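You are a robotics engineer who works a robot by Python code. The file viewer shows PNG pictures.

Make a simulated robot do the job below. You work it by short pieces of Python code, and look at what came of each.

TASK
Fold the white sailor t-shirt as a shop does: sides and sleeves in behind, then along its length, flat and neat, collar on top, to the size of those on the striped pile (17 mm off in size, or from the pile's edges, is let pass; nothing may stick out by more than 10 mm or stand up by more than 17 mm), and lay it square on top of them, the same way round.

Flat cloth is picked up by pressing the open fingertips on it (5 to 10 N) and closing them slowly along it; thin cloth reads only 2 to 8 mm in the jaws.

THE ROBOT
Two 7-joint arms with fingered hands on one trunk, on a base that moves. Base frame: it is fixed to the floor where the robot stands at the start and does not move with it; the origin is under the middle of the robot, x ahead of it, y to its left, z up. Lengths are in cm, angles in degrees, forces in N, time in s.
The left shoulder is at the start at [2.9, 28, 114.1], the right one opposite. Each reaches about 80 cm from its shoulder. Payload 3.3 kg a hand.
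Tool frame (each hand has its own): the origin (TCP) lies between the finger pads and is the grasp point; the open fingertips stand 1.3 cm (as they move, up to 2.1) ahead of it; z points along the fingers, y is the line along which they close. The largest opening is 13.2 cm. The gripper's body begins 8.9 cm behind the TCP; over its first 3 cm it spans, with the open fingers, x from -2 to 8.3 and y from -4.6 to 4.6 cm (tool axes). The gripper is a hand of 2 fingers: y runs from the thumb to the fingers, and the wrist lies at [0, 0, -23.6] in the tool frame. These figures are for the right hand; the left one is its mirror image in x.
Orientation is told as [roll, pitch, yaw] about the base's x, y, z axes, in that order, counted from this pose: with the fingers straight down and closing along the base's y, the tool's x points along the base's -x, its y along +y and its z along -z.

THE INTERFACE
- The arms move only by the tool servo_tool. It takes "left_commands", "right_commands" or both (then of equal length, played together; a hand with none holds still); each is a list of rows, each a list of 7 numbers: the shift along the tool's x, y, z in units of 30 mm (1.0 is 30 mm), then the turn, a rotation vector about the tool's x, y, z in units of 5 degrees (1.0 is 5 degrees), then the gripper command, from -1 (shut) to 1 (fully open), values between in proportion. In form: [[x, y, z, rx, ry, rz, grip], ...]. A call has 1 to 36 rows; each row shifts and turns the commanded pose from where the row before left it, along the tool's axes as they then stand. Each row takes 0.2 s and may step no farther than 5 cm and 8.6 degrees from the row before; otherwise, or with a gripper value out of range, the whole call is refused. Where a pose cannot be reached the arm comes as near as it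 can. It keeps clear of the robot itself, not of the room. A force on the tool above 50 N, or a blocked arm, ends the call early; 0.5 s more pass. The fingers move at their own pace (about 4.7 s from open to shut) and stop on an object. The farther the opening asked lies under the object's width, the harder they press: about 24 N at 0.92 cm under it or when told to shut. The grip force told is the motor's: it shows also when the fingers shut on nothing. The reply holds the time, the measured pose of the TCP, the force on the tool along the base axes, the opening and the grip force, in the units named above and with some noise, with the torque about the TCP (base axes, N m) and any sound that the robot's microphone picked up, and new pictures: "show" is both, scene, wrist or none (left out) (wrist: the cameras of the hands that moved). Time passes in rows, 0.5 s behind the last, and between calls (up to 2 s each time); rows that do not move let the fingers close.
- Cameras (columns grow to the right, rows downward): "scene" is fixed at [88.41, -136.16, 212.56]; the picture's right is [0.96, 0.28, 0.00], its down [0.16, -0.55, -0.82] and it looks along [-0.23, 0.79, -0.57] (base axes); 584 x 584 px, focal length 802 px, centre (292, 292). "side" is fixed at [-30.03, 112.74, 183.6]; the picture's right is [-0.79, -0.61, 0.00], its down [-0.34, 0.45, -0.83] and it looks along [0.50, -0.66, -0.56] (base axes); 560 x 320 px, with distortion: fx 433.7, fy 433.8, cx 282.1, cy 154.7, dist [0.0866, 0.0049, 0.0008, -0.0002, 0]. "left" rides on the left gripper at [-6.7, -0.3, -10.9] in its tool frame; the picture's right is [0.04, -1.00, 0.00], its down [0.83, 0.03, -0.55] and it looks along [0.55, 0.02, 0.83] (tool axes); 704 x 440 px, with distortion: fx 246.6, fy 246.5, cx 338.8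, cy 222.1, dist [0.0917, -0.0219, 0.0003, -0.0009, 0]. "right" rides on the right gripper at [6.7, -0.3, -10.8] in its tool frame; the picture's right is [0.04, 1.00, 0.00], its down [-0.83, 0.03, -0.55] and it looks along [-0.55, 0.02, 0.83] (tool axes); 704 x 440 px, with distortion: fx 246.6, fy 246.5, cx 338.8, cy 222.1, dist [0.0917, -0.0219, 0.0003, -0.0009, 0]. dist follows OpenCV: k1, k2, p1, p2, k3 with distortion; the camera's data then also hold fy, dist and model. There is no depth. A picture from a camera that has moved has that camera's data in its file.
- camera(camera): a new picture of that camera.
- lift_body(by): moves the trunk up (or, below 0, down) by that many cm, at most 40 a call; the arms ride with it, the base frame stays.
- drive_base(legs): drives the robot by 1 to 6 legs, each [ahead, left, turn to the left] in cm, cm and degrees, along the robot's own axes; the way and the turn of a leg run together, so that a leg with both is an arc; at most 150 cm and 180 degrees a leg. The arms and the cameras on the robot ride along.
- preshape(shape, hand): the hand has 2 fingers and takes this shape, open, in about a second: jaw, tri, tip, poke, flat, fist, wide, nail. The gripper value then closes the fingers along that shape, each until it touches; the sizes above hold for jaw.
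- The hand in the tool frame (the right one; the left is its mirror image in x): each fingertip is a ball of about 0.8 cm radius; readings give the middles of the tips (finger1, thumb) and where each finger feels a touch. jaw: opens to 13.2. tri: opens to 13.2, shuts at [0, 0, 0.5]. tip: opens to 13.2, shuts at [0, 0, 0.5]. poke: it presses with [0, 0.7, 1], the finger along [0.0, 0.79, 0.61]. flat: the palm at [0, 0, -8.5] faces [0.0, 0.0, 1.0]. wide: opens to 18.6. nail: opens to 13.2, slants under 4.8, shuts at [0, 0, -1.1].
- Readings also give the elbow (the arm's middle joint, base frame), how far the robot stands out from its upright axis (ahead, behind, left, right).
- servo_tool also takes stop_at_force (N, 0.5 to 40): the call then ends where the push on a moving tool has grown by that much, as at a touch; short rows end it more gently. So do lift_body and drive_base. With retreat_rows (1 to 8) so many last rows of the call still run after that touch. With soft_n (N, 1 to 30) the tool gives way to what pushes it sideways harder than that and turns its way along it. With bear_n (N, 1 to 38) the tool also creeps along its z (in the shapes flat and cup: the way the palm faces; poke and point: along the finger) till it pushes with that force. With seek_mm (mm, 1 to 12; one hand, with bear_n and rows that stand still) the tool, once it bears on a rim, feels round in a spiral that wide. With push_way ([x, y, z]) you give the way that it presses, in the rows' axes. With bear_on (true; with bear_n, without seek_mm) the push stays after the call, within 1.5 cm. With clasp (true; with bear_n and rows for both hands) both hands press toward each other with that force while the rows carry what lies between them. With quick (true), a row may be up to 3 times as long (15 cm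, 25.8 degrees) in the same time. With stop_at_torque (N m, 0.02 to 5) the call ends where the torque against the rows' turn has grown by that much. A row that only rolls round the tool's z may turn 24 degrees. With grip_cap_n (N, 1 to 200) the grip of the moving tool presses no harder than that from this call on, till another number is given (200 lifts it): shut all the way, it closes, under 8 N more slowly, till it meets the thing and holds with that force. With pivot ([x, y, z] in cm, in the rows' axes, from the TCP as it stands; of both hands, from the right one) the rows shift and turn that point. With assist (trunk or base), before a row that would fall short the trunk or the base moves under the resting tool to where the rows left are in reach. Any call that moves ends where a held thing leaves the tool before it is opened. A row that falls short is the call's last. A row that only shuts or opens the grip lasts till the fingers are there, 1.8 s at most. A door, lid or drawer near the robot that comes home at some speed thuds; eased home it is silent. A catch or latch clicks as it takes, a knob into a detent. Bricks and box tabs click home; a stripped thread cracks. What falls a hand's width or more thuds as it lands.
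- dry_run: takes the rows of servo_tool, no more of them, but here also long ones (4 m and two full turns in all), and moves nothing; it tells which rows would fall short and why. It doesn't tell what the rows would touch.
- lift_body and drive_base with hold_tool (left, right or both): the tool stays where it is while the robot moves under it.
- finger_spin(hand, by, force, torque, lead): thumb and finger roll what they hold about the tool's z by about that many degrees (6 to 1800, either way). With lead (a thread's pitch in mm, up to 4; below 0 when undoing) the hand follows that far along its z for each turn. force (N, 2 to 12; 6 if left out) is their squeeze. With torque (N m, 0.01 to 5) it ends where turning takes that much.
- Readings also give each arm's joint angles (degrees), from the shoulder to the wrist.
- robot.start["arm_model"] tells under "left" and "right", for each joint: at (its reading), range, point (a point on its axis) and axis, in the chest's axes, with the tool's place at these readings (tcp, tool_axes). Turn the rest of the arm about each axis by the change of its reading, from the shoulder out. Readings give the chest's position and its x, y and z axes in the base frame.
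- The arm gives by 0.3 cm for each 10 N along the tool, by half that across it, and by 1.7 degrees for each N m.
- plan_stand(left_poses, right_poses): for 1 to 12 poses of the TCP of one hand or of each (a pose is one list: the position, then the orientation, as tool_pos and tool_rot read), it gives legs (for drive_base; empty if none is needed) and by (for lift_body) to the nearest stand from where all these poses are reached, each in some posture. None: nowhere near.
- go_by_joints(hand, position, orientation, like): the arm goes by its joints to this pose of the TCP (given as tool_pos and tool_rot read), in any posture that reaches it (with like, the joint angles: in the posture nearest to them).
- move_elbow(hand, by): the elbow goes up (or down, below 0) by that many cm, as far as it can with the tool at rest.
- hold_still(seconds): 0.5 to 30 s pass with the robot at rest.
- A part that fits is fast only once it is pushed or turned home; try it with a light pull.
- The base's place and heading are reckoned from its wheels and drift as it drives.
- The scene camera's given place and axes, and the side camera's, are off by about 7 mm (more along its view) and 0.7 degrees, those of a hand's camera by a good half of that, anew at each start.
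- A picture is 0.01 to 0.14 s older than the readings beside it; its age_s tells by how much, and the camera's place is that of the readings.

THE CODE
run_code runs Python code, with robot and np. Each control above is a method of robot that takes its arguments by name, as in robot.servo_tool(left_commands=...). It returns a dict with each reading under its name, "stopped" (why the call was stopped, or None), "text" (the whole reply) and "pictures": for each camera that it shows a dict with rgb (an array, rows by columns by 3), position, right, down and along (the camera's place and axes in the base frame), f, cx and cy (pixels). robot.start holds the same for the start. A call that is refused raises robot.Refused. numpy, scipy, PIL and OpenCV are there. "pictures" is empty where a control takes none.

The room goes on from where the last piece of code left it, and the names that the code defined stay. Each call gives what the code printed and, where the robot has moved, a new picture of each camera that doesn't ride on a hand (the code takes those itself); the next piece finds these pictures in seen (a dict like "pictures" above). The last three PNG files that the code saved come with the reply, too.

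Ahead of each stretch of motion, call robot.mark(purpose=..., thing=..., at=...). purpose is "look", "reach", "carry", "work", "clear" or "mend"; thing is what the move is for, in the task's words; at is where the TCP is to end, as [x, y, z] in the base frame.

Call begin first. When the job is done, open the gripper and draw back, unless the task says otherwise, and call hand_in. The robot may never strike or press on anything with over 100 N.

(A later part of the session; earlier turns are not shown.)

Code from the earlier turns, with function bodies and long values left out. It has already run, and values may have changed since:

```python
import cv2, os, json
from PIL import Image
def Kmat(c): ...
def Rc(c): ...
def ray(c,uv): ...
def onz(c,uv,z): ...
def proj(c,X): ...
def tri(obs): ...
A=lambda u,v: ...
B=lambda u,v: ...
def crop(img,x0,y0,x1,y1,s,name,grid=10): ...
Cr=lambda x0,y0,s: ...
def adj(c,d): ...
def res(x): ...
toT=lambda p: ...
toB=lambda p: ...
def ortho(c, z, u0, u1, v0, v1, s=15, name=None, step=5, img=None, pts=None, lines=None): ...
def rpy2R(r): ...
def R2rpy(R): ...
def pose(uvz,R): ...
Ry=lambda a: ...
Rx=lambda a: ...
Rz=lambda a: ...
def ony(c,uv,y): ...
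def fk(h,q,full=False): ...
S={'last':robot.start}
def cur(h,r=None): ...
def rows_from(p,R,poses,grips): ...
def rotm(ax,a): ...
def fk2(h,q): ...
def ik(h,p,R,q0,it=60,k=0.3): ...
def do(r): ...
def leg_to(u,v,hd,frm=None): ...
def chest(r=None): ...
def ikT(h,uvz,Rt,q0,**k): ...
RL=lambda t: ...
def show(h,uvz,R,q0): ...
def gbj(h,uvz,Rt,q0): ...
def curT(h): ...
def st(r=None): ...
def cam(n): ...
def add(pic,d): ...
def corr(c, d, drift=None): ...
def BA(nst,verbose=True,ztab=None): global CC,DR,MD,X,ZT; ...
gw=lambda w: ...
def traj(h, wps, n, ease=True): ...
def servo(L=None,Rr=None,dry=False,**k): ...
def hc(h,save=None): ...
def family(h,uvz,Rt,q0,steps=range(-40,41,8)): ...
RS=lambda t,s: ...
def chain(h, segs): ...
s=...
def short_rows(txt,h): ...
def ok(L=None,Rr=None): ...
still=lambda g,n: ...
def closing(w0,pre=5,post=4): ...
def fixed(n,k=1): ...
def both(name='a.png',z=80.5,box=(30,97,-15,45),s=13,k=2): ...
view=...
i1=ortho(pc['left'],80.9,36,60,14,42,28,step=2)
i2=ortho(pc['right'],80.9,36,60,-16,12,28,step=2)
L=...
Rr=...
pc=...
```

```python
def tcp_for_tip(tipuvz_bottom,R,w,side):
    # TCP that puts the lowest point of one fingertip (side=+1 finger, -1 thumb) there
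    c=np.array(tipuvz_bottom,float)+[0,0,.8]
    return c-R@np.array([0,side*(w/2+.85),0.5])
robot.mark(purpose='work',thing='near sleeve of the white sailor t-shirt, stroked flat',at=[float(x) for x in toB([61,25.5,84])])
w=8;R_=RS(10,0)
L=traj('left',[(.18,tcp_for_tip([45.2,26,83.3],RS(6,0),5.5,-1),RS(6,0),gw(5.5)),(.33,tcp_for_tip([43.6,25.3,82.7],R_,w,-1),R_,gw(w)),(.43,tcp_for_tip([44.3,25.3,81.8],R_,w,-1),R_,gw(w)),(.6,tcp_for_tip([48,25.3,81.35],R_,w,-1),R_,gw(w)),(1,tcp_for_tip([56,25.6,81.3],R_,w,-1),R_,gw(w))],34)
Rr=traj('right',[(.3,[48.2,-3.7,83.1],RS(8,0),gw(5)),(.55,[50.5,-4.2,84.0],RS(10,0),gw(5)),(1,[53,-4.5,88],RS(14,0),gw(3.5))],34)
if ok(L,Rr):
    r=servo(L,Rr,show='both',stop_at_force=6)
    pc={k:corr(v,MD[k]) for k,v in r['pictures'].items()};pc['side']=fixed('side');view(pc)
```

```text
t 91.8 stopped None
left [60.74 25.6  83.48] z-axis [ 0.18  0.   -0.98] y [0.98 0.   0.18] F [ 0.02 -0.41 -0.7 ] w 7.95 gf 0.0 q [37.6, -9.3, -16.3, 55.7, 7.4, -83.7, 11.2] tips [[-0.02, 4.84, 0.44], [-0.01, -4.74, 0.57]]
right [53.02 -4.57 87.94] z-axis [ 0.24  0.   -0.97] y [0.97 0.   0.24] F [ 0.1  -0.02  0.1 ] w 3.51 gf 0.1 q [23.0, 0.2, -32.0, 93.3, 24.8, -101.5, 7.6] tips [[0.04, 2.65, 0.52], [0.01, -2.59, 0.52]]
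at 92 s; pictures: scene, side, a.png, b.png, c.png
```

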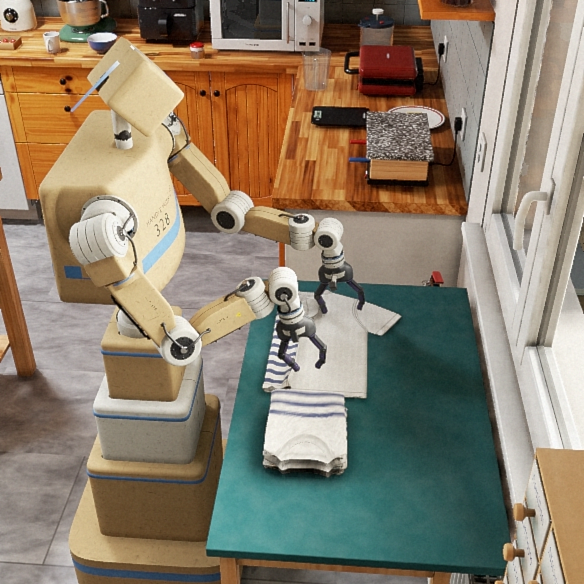

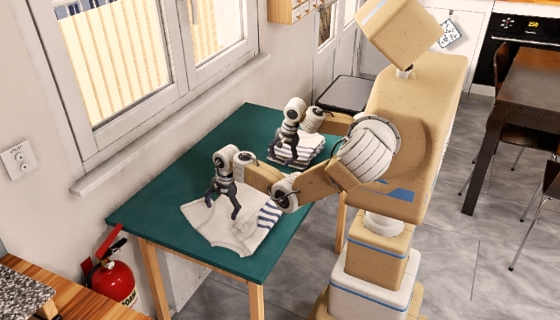

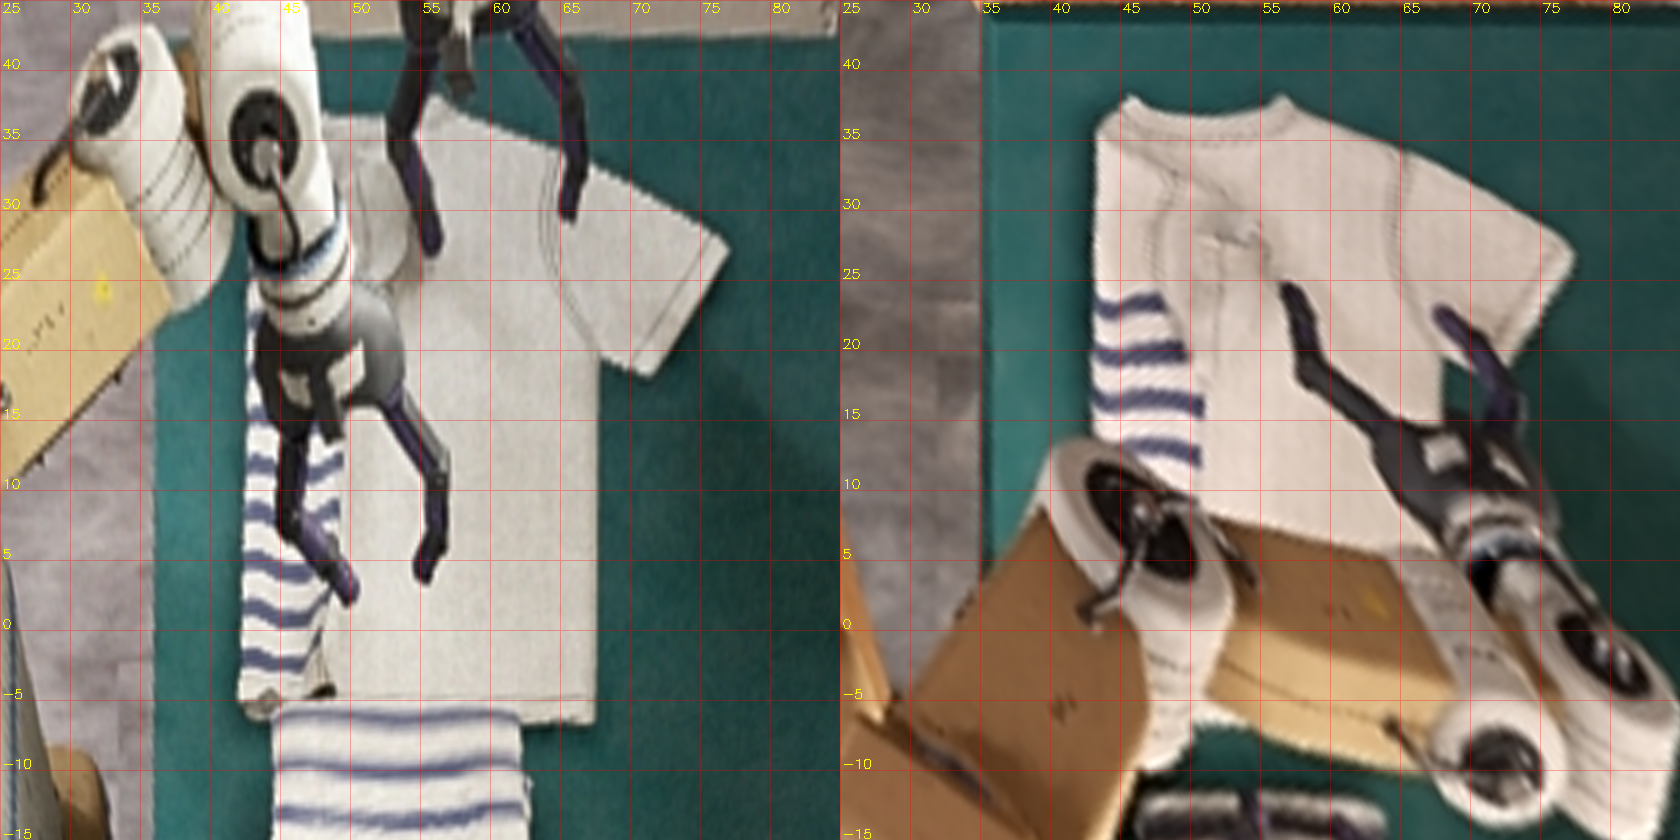

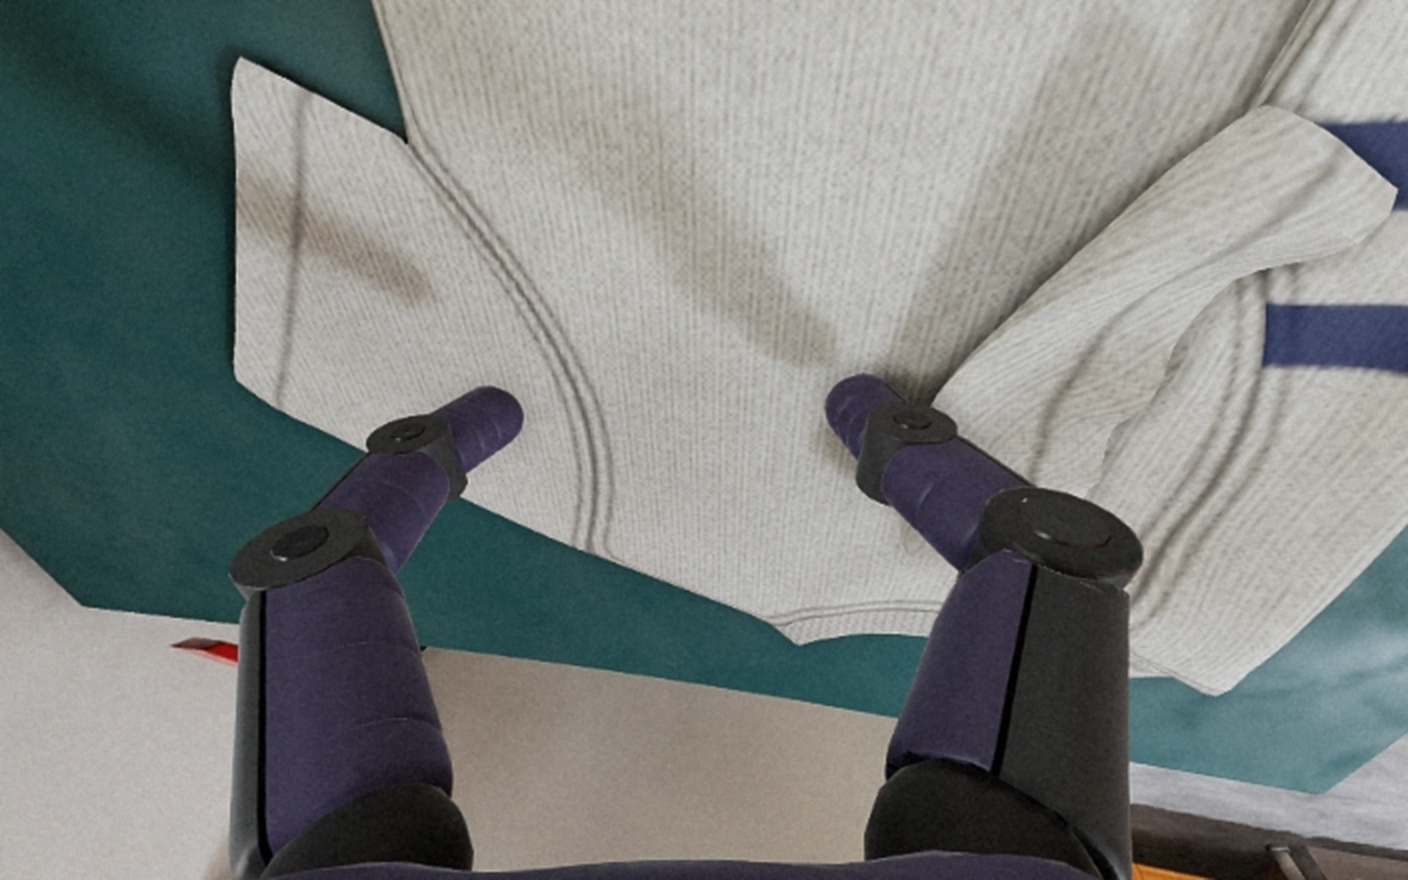

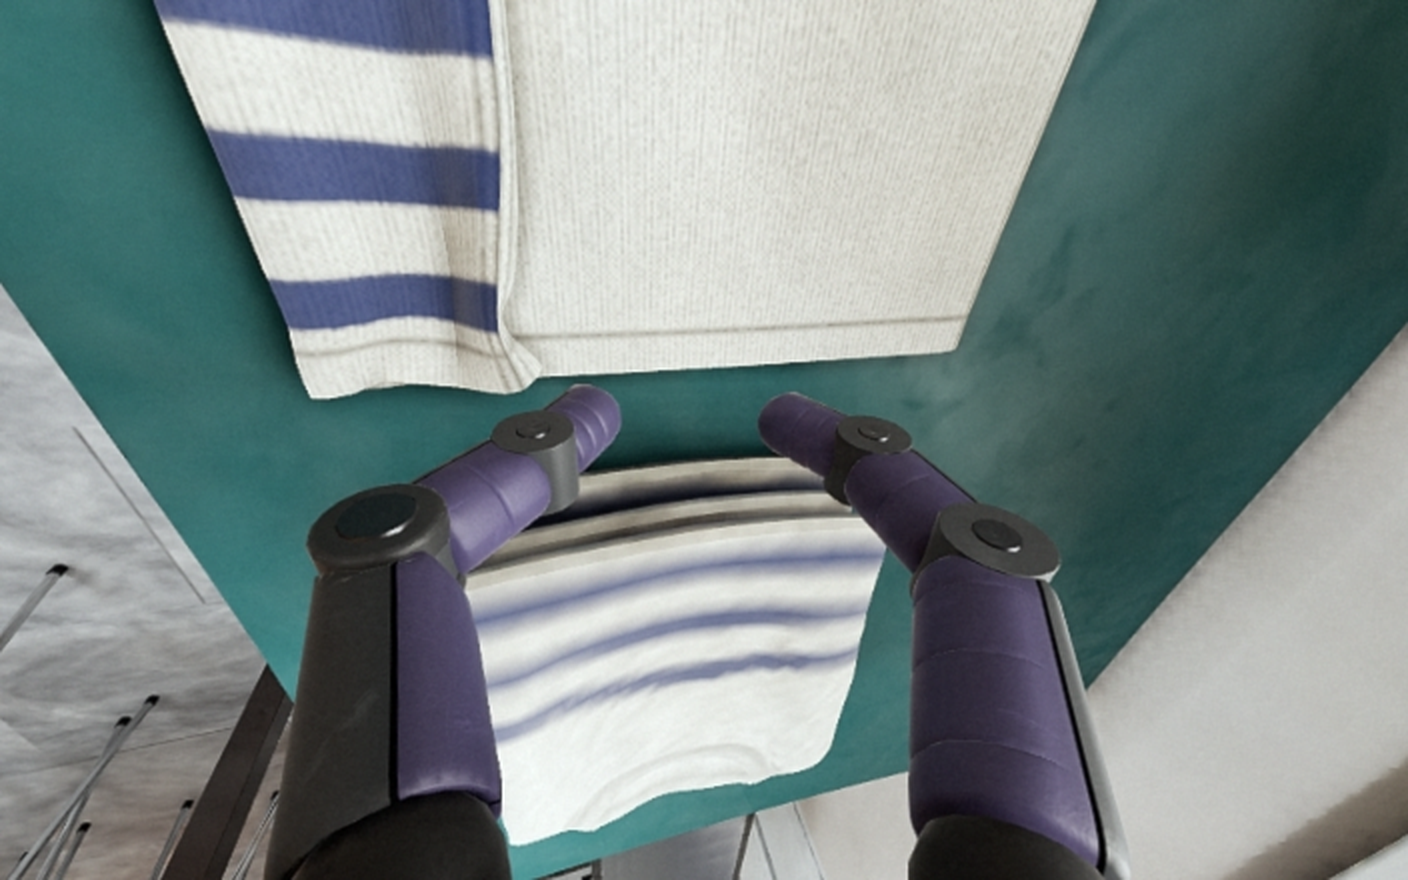

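```python
i1=ortho(pc['left'],81.5,40,66,14,42,28,step=2);sd=fixed('side',4);sc_=fixed('scene',4)
i2=ortho(sd,81.5,40,66,14,42,28,step=2)
Image.fromarray(np.hstack([i1,i2])).save('a.png')
crop(sd['rgb'],170,170,300,270,10,'b.png')
crop(sc_['rgb'],250,280,370,410,9,'c.png')
```

```text
at 92 s; pictures: a.png, b.png, c.png
```

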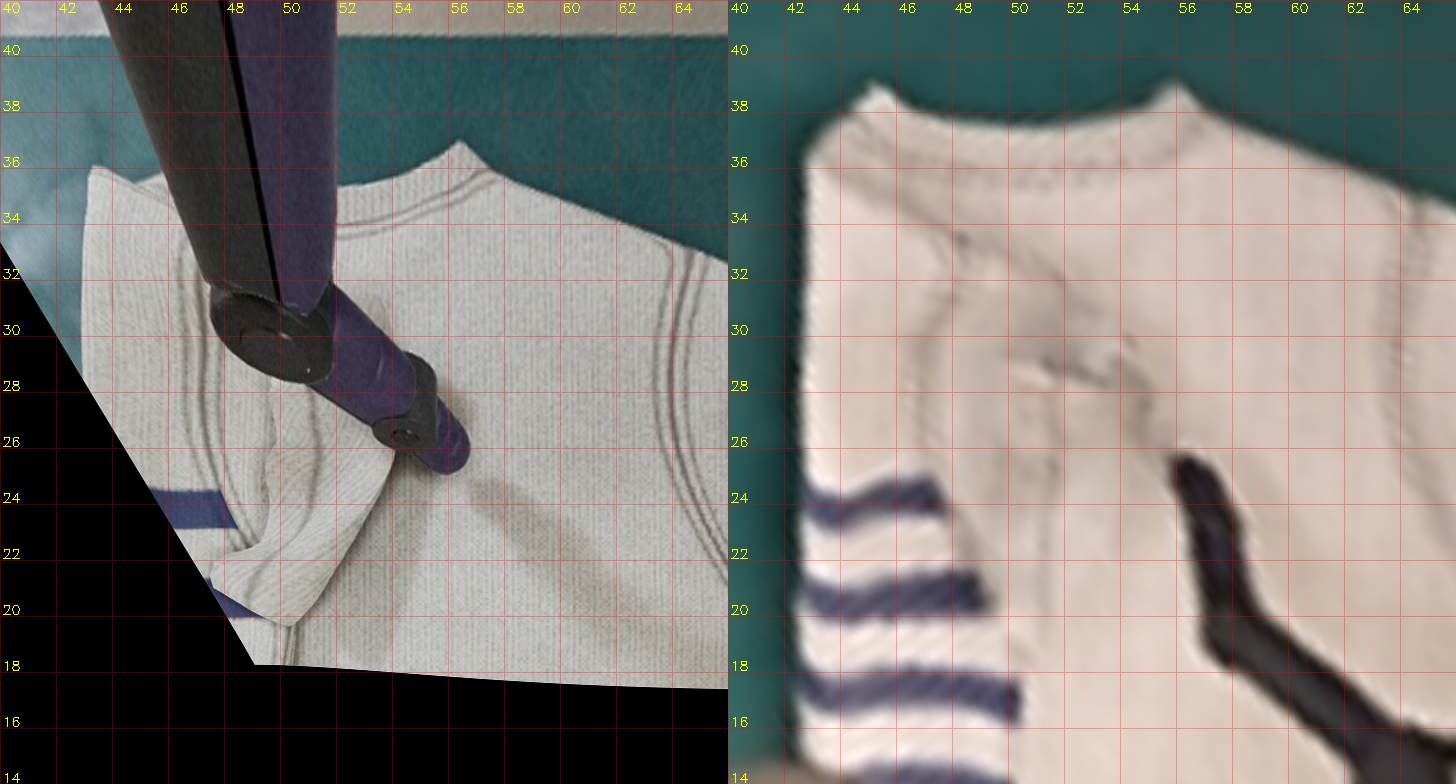

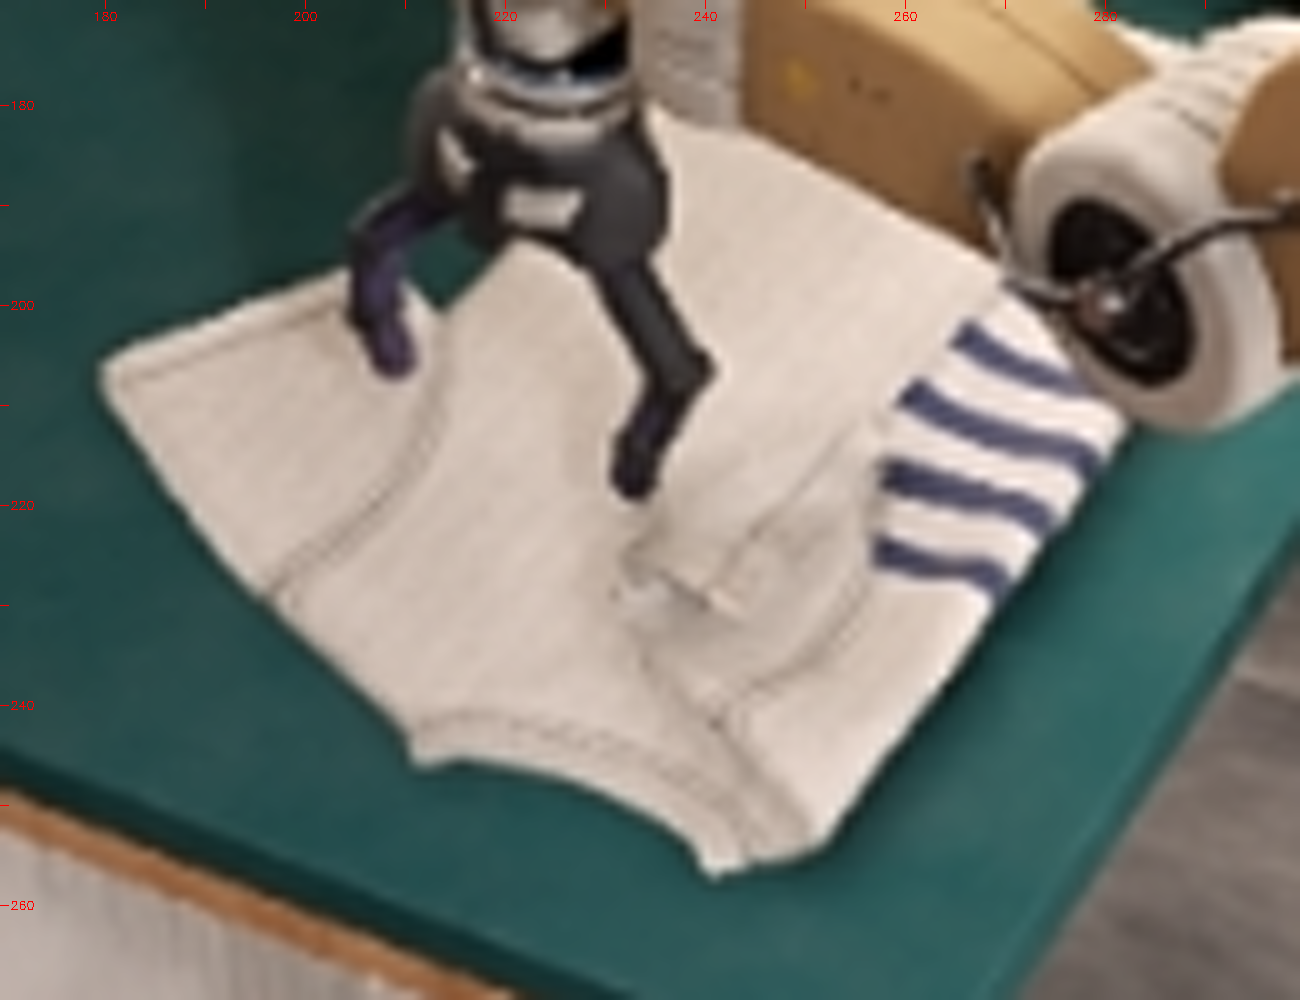

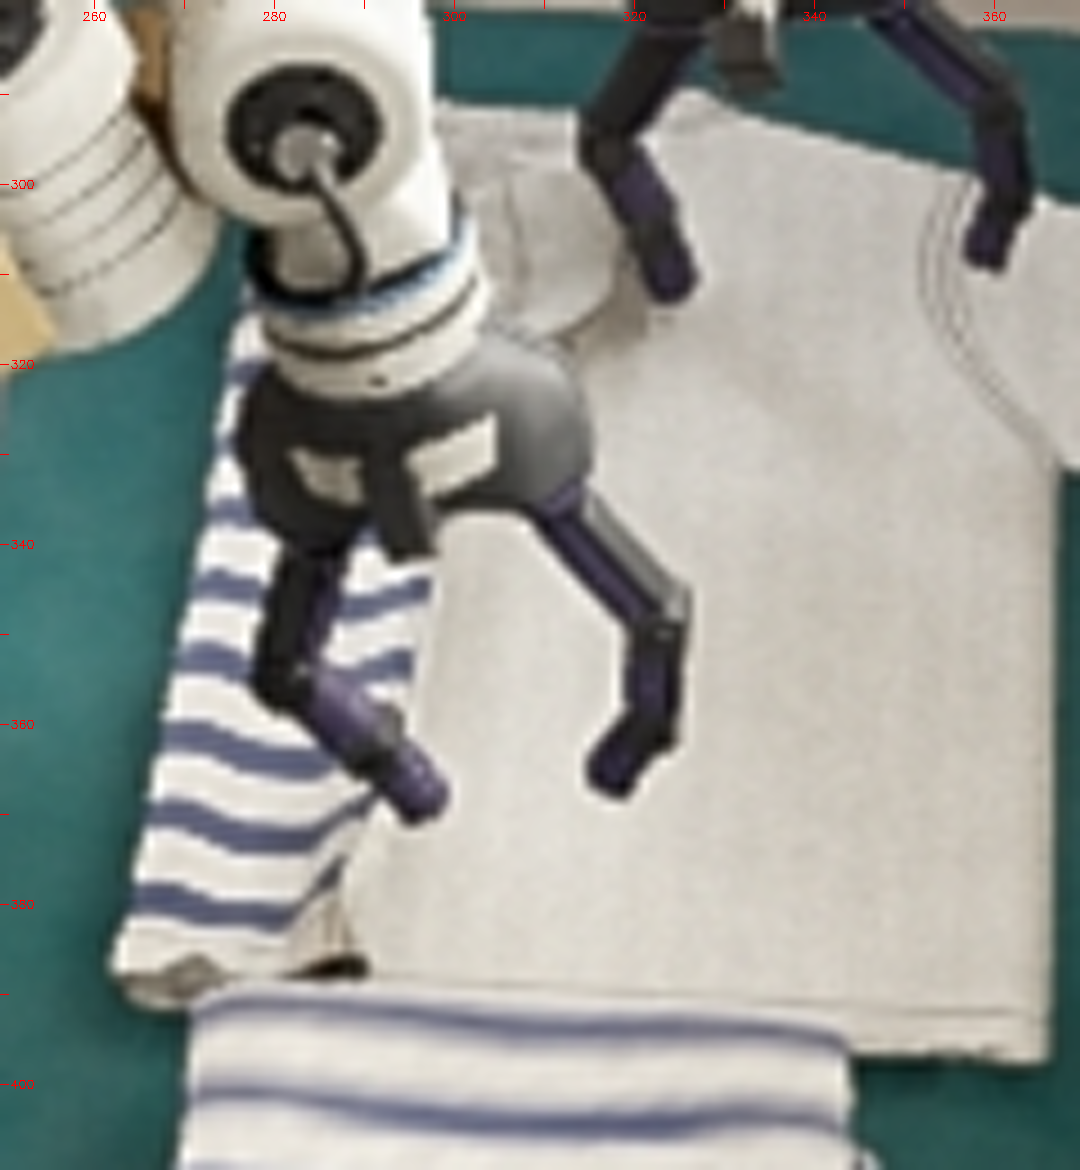

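```python
w=8;R_=RS(12,0);w2=5;R2=RS(12,0)
T=lambda p,R,w:tcp_for_tip(p,R,w,-1)
L=traj('left',[(.12,T([54.5,25.3,84.6],R_,w),R_,gw(w)),(.3,T([47.5,24.8,84.8],R_,w),R_,gw(w)),(.42,T([45.6,24.8,82.8],R_,w),R_,gw(w)),(.52,T([47,24.8,81.35],R_,w),R_,gw(w)),(.75,T([52,24.6,81.2],R_,w),R_,gw(w)),(1,T([57.5,24.6,81.6],R_,w),R_,gw(w))],36)
Rr=traj('right',[(.3,T([44.3,-4,84],R2,w2),R2,gw(w2)),(.48,T([45.2,-4,81.6],R2,w2),R2,gw(w2)),(.65,T([48,-4,81.05],R2,w2),R2,gw(w2)),(.82,T([51,-4,81.05],R2,w2),R2,gw(w2)),(1,T([52.5,-4.6,84.5],R2,w2),R2,gw(w2))],36)
if ok(L,Rr):
    r=servo(L,Rr,show='both')
    pc={k:corr(v,MD[k]) for k,v in r['pictures'].items()};pc['side']=fixed('side');view(pc)
```

```text
t 100.0 stopped None
left [62.01 24.65 83.92] z-axis [ 0.21 -0.   -0.98] y [ 0.98 -0.    0.21] F [-0.1   0.02 -0.7 ] w 7.98 gf 0.1 q [39.6, -10.2, -16.5, 52.6, 6.5, -81.1, 12.3] tips [[-0.02, 4.84, 0.44], [-0.01, -4.74, 0.57]]
right [55.67 -4.59 86.51] z-axis [ 0.21 -0.   -0.98] y [ 0.98 -0.    0.21] F [0.04 0.2  0.  ] w 4.86 gf 0.0 q [26.5, -3.9, -26.5, 82.5, 21.6, -96.9, 5.5] tips [[0.07, 3.31, 0.57], [-0.04, -3.33, 0.48]]
at 100 s; pictures: scene, side, a.png, b.png, c.png
```

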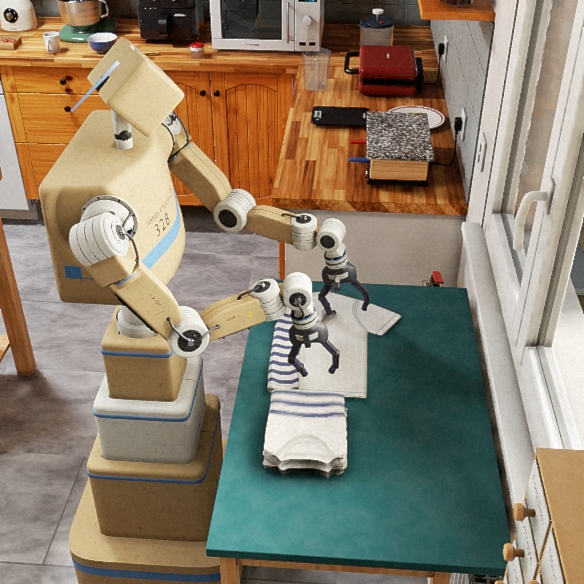

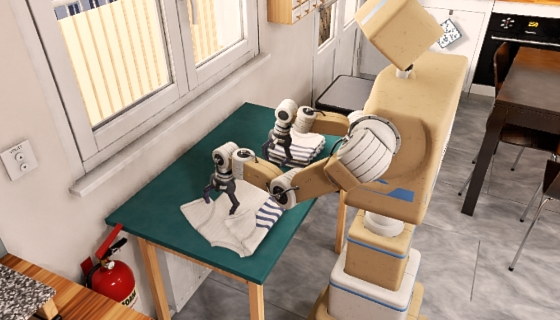

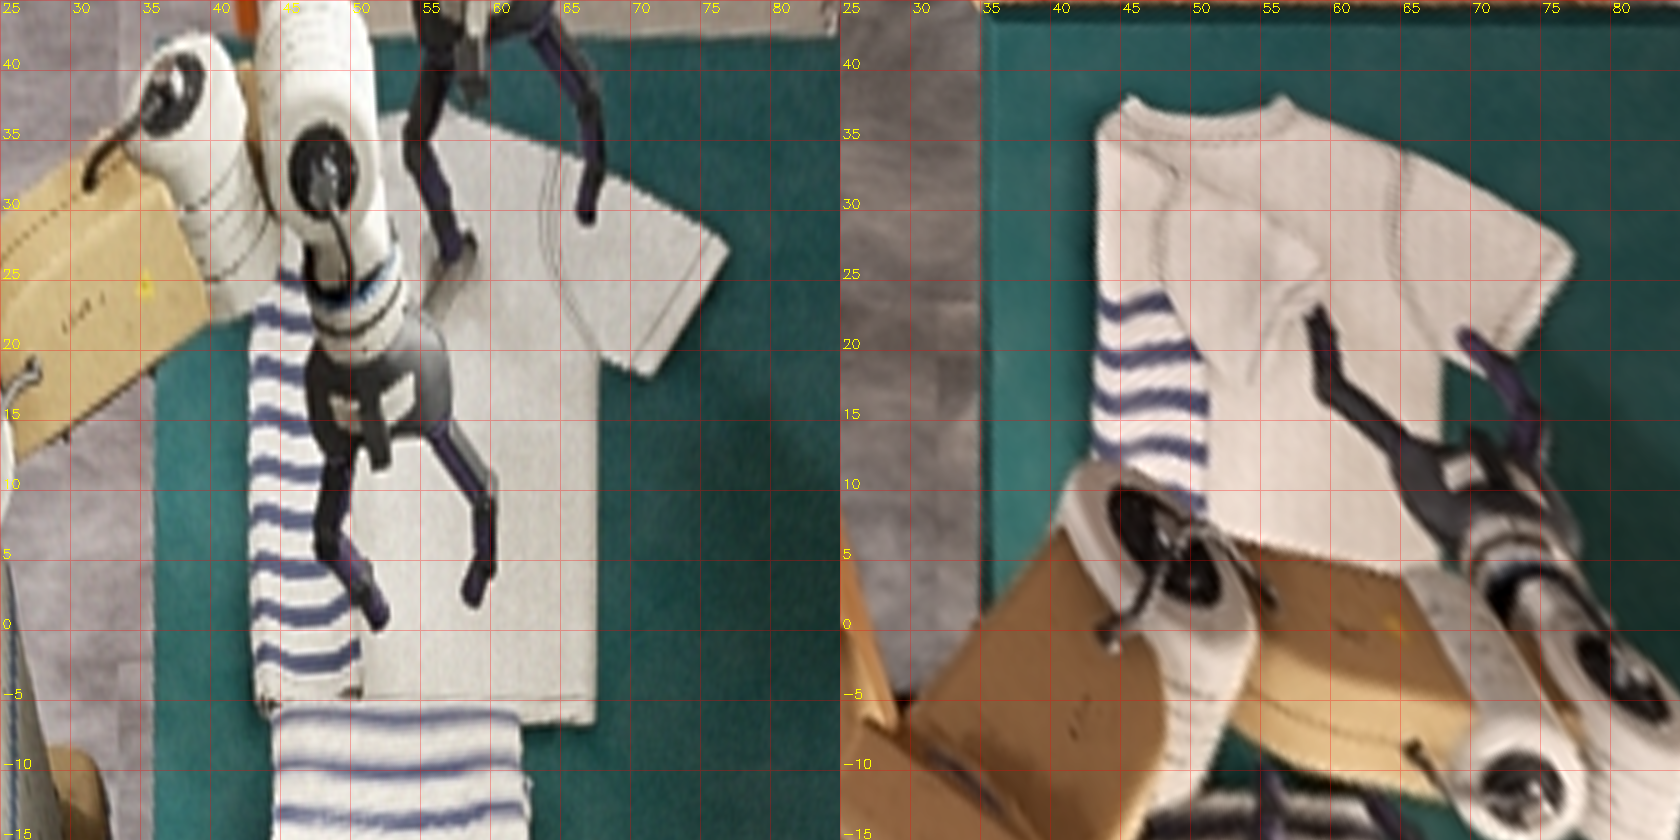

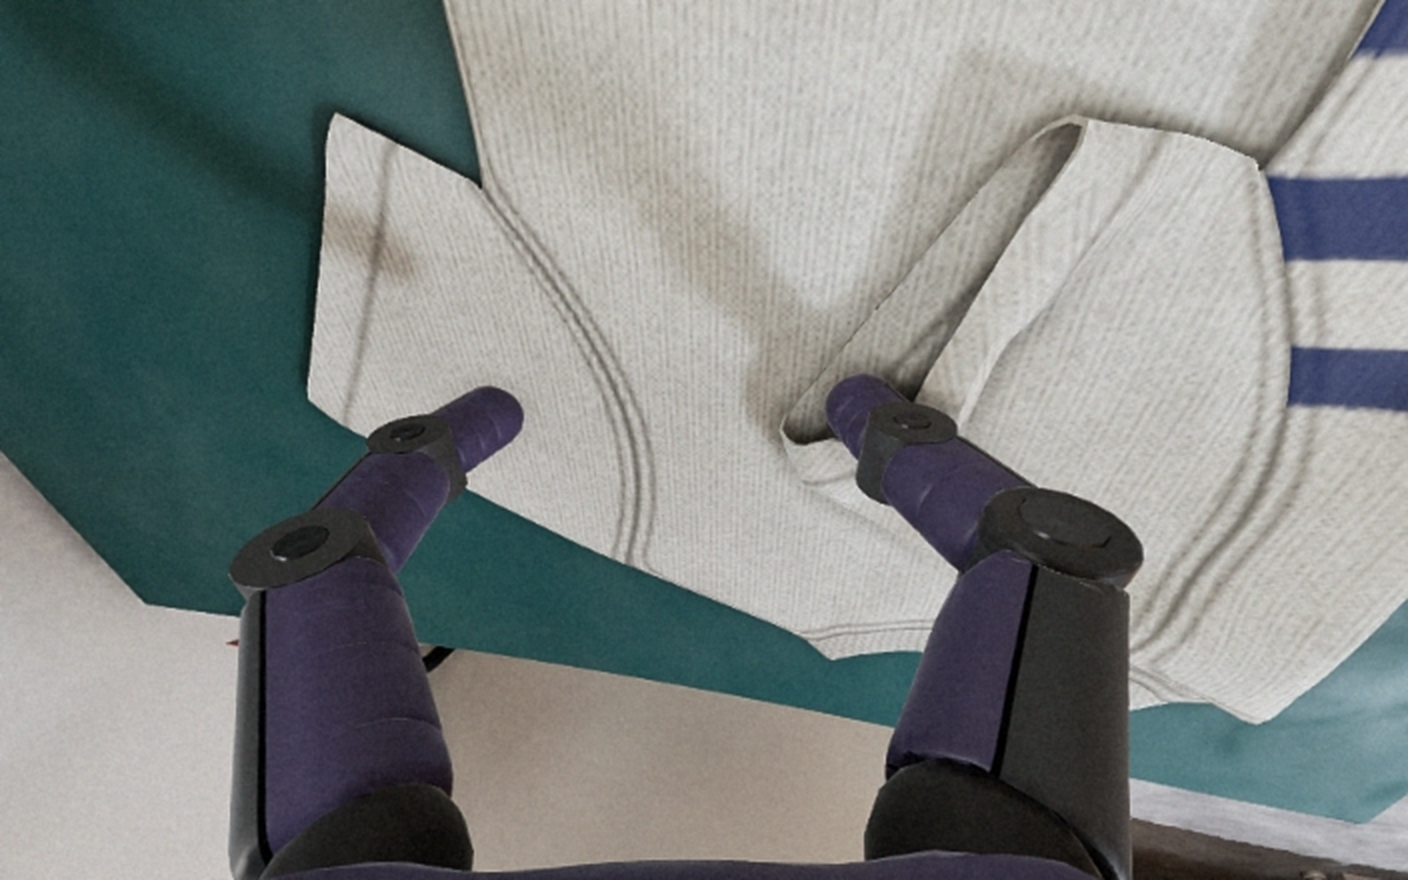

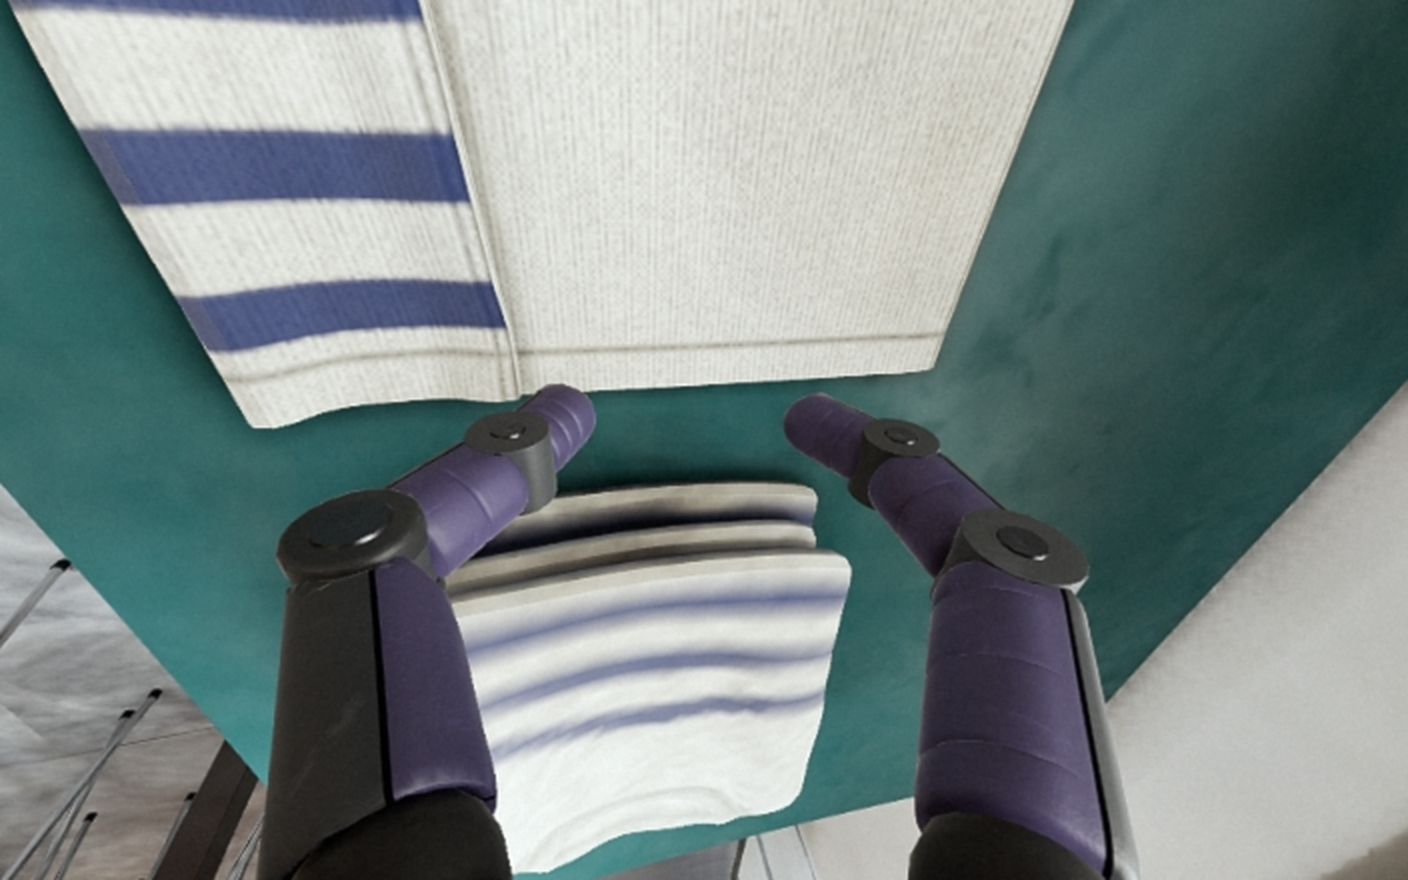

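```python
sc_=fixed('scene',2);sd=fixed('side',2)
bx,by,bh=S['last']['robot x, y, heading'];print(toT([bx,by,0]),bh)
def draw3(c,img,pts,col):
    uv=proj(c,toB(np.array(pts,float)))
    for a,b in zip(uv[:-1],uv[1:]): cv2.line(img,tuple(np.round((a-o+.5)*s).astype(int)),tuple(np.round((b-o+.5)*s).astype(int)),col,1)
b=toT([bx,by,0])
def onv(c,uv,v):
    d=toT(ray(c,uv)[0]);p=toT(c['position']);return p+d*(v-p[1])/d[1]
crop(sc_['rgb'],60,290,260,584,4,'a.png')
crop(sd['rgb'],220,180,420,320,6,'b.png')
```

```text
[ 8.55 10.48  0.  ] 12.0
at 100 s; pictures: a.png, b.png
```

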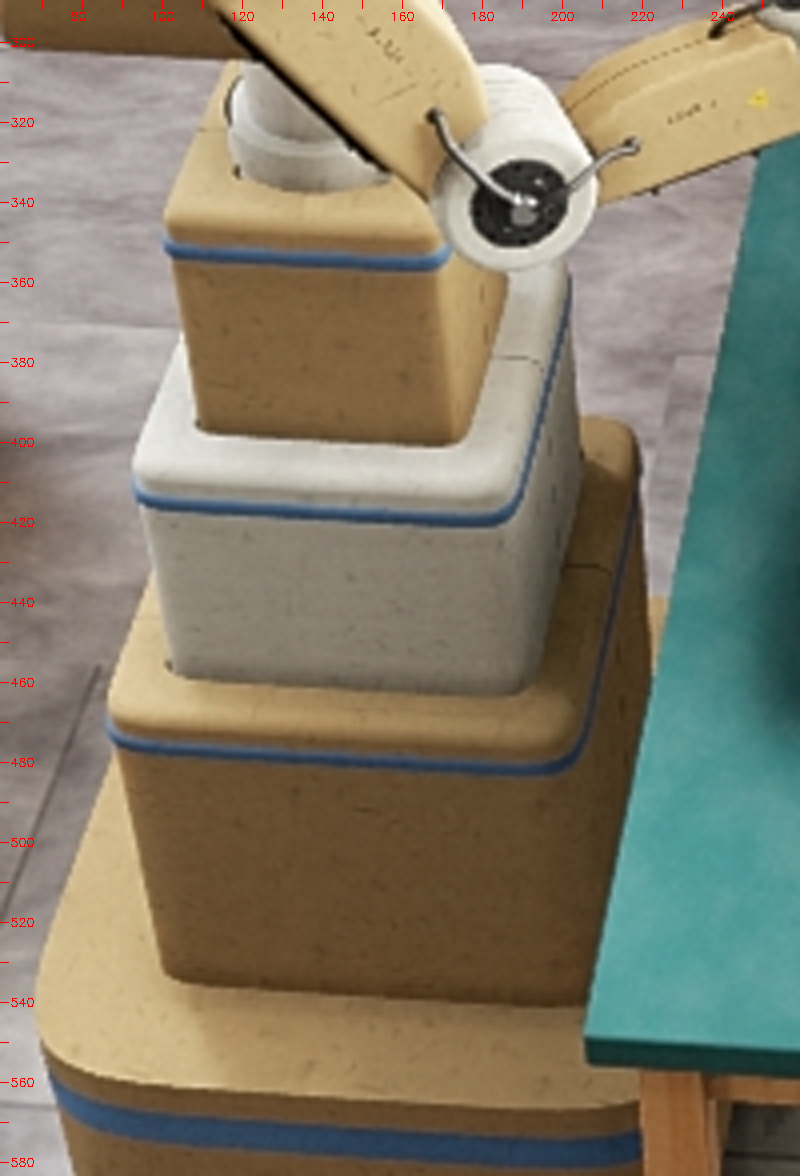

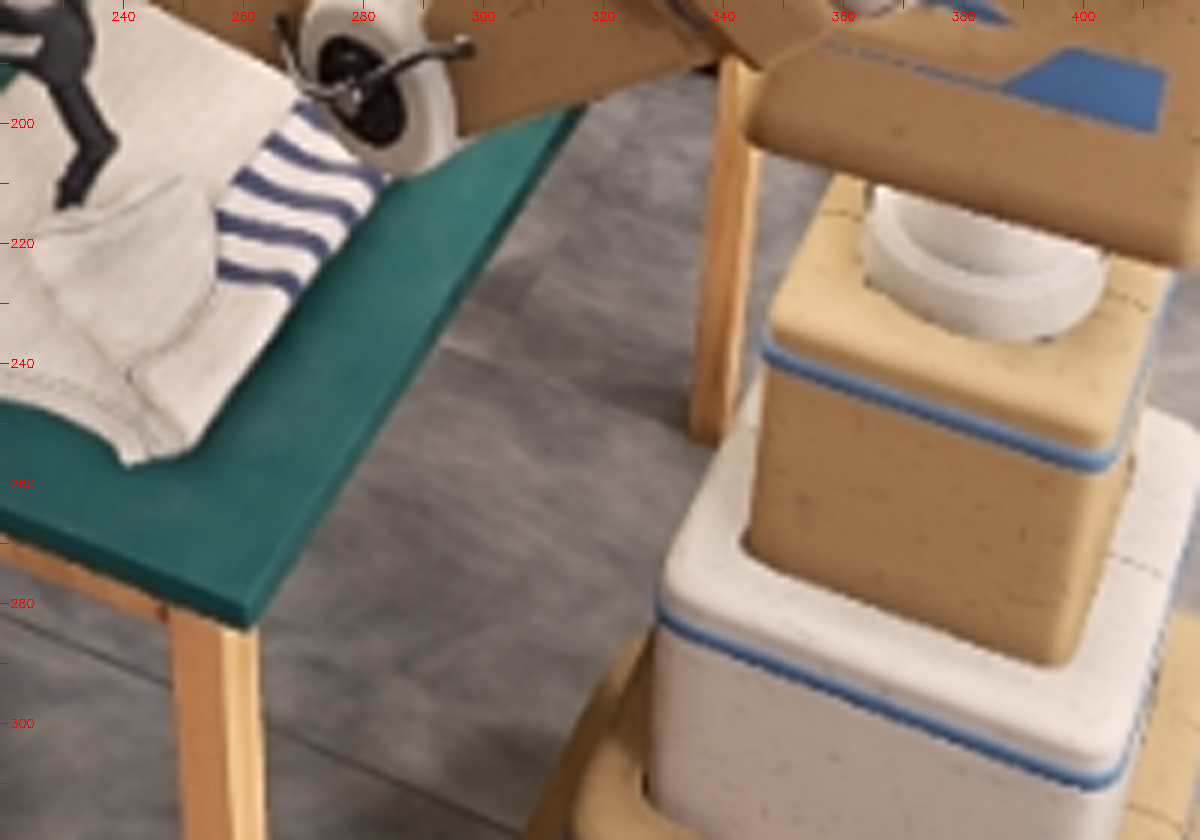

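```python
Cq=Cr(60,290,4);Cs=Cr(220,180,6)
for nm,uv in dict(white_top_inner=(495,356),white_top_outer=(535,360),white_blue=(545,375),bot_top=(600,567),bot_blue=(617,582)).items():
    print(nm,onv(sc_,Cq(*uv),10.5)-[8.55,0,0])
print('apron lower (right end)',onv(sc_,A(500,1243),-48.3),onv(sc_,A(500,1243),-49.5))
print('apron lower (left end)',onv(sd,Cs(100,597),40),onv(sd,Cs(100,597),41.5))
print('leg near-left', onv(sd,Cs(228,700),42),onv(sd,Cs(172,680),42),onv(sd,Cs(262,700),38.5))
```

```text
white_top_inner [10.14 10.5  68.1 ]
white_top_outer [12.87 10.5  67.93]
white_blue [13.47 10.5  66.62]
bot_top [16.24 10.5  48.59]
bot_blue [17.39 10.5  47.19]
apron lower (right end) [ 57.48 -48.3   69.51] [ 57.51 -49.5   71.18]
apron lower (left end) [46.89 40.   71.76] [45.83 41.5  73.96]
leg near-left [38.1  42.   70.64] [41.42 42.   70.37] [38.11 38.5  66.51]
at 100 s; pictures: none, as the robot has not moved
```

```python
robot.mark(purpose='reach',thing='far sleeve and hem corner of the white sailor t-shirt',at=[float(x) for x in toB([71.6,26.3,81.8])])
r=do(robot.lift_body(by=3));st()
lg=leg_to(22.9,10.9,0.7);print(lg)
r=do(robot.drive_base(legs=[lg],stop_at_force=10));st();print(toT(r['chest position']),toT(list(r['robot x, y, heading'][:2])+[0]),r['robot x, y, heading'])
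pc={k:hc(k) for k in('left','right')};pc['scene']=fixed('scene',2);pc['side']=fixed('side',2);view(pc)
```

```text
t 101.1 stopped None
left [61.99 24.65 86.86] z-axis [ 0.21 -0.   -0.98] y [ 0.98 -0.    0.21] F [-0.24 -0.16 -0.9 ] w 7.98 gf 0.0 q [39.5, -10.4, -16.4, 52.3, 7.8, -80.9, 11.1] tips [[-0.02, 4.84, 0.44], [-0.01, -4.74, 0.57]]
right [55.67 -4.62 89.46] z-axis [ 0.21 -0.   -0.98] y [ 0.98 -0.    0.21] F [-0.2   0.04 -0.2 ] w 4.86 gf 0.0 q [26.1, -4.0, -25.5, 82.6, 18.6, -96.8, 7.6] tips [[0.07, 3.31, 0.57], [-0.04, -3.33, 0.48]]
[14.35523725641133, 0.24663438427920809, 1.7763568394002505e-15]
t 104.5 stopped None
left [76.15 25.06 86.88] z-axis [ 0.21 -0.   -0.98] y [ 0.98 -0.    0.21] F [ 0.2  -0.04  0.  ] w 7.98 gf 0.1 q [39.4, -10.4, -16.5, 52.6, 7.9, -81.0, 11.0] tips [[-0.02, 4.84, 0.44], [-0.01, -4.74, 0.57]]
right [69.89 -4.25 89.51] z-axis [ 0.21 -0.   -0.98] y [ 0.98 -0.    0.21] F [-0.12 -0.08 -0.1 ] w 4.86 gf 0.1 q [26.1, -4.0, -25.5, 82.7, 18.7, -96.9, 7.6] tips [[0.07, 3.31, 0.57], [-0.04, -3.33, 0.48]]
[ 23.58  10.7  132.11] [23.06 10.77  0.  ] [20.5, 15.08, 11.7]
at 104 s; pictures: scene, side, a.png, b.png, c.png
```

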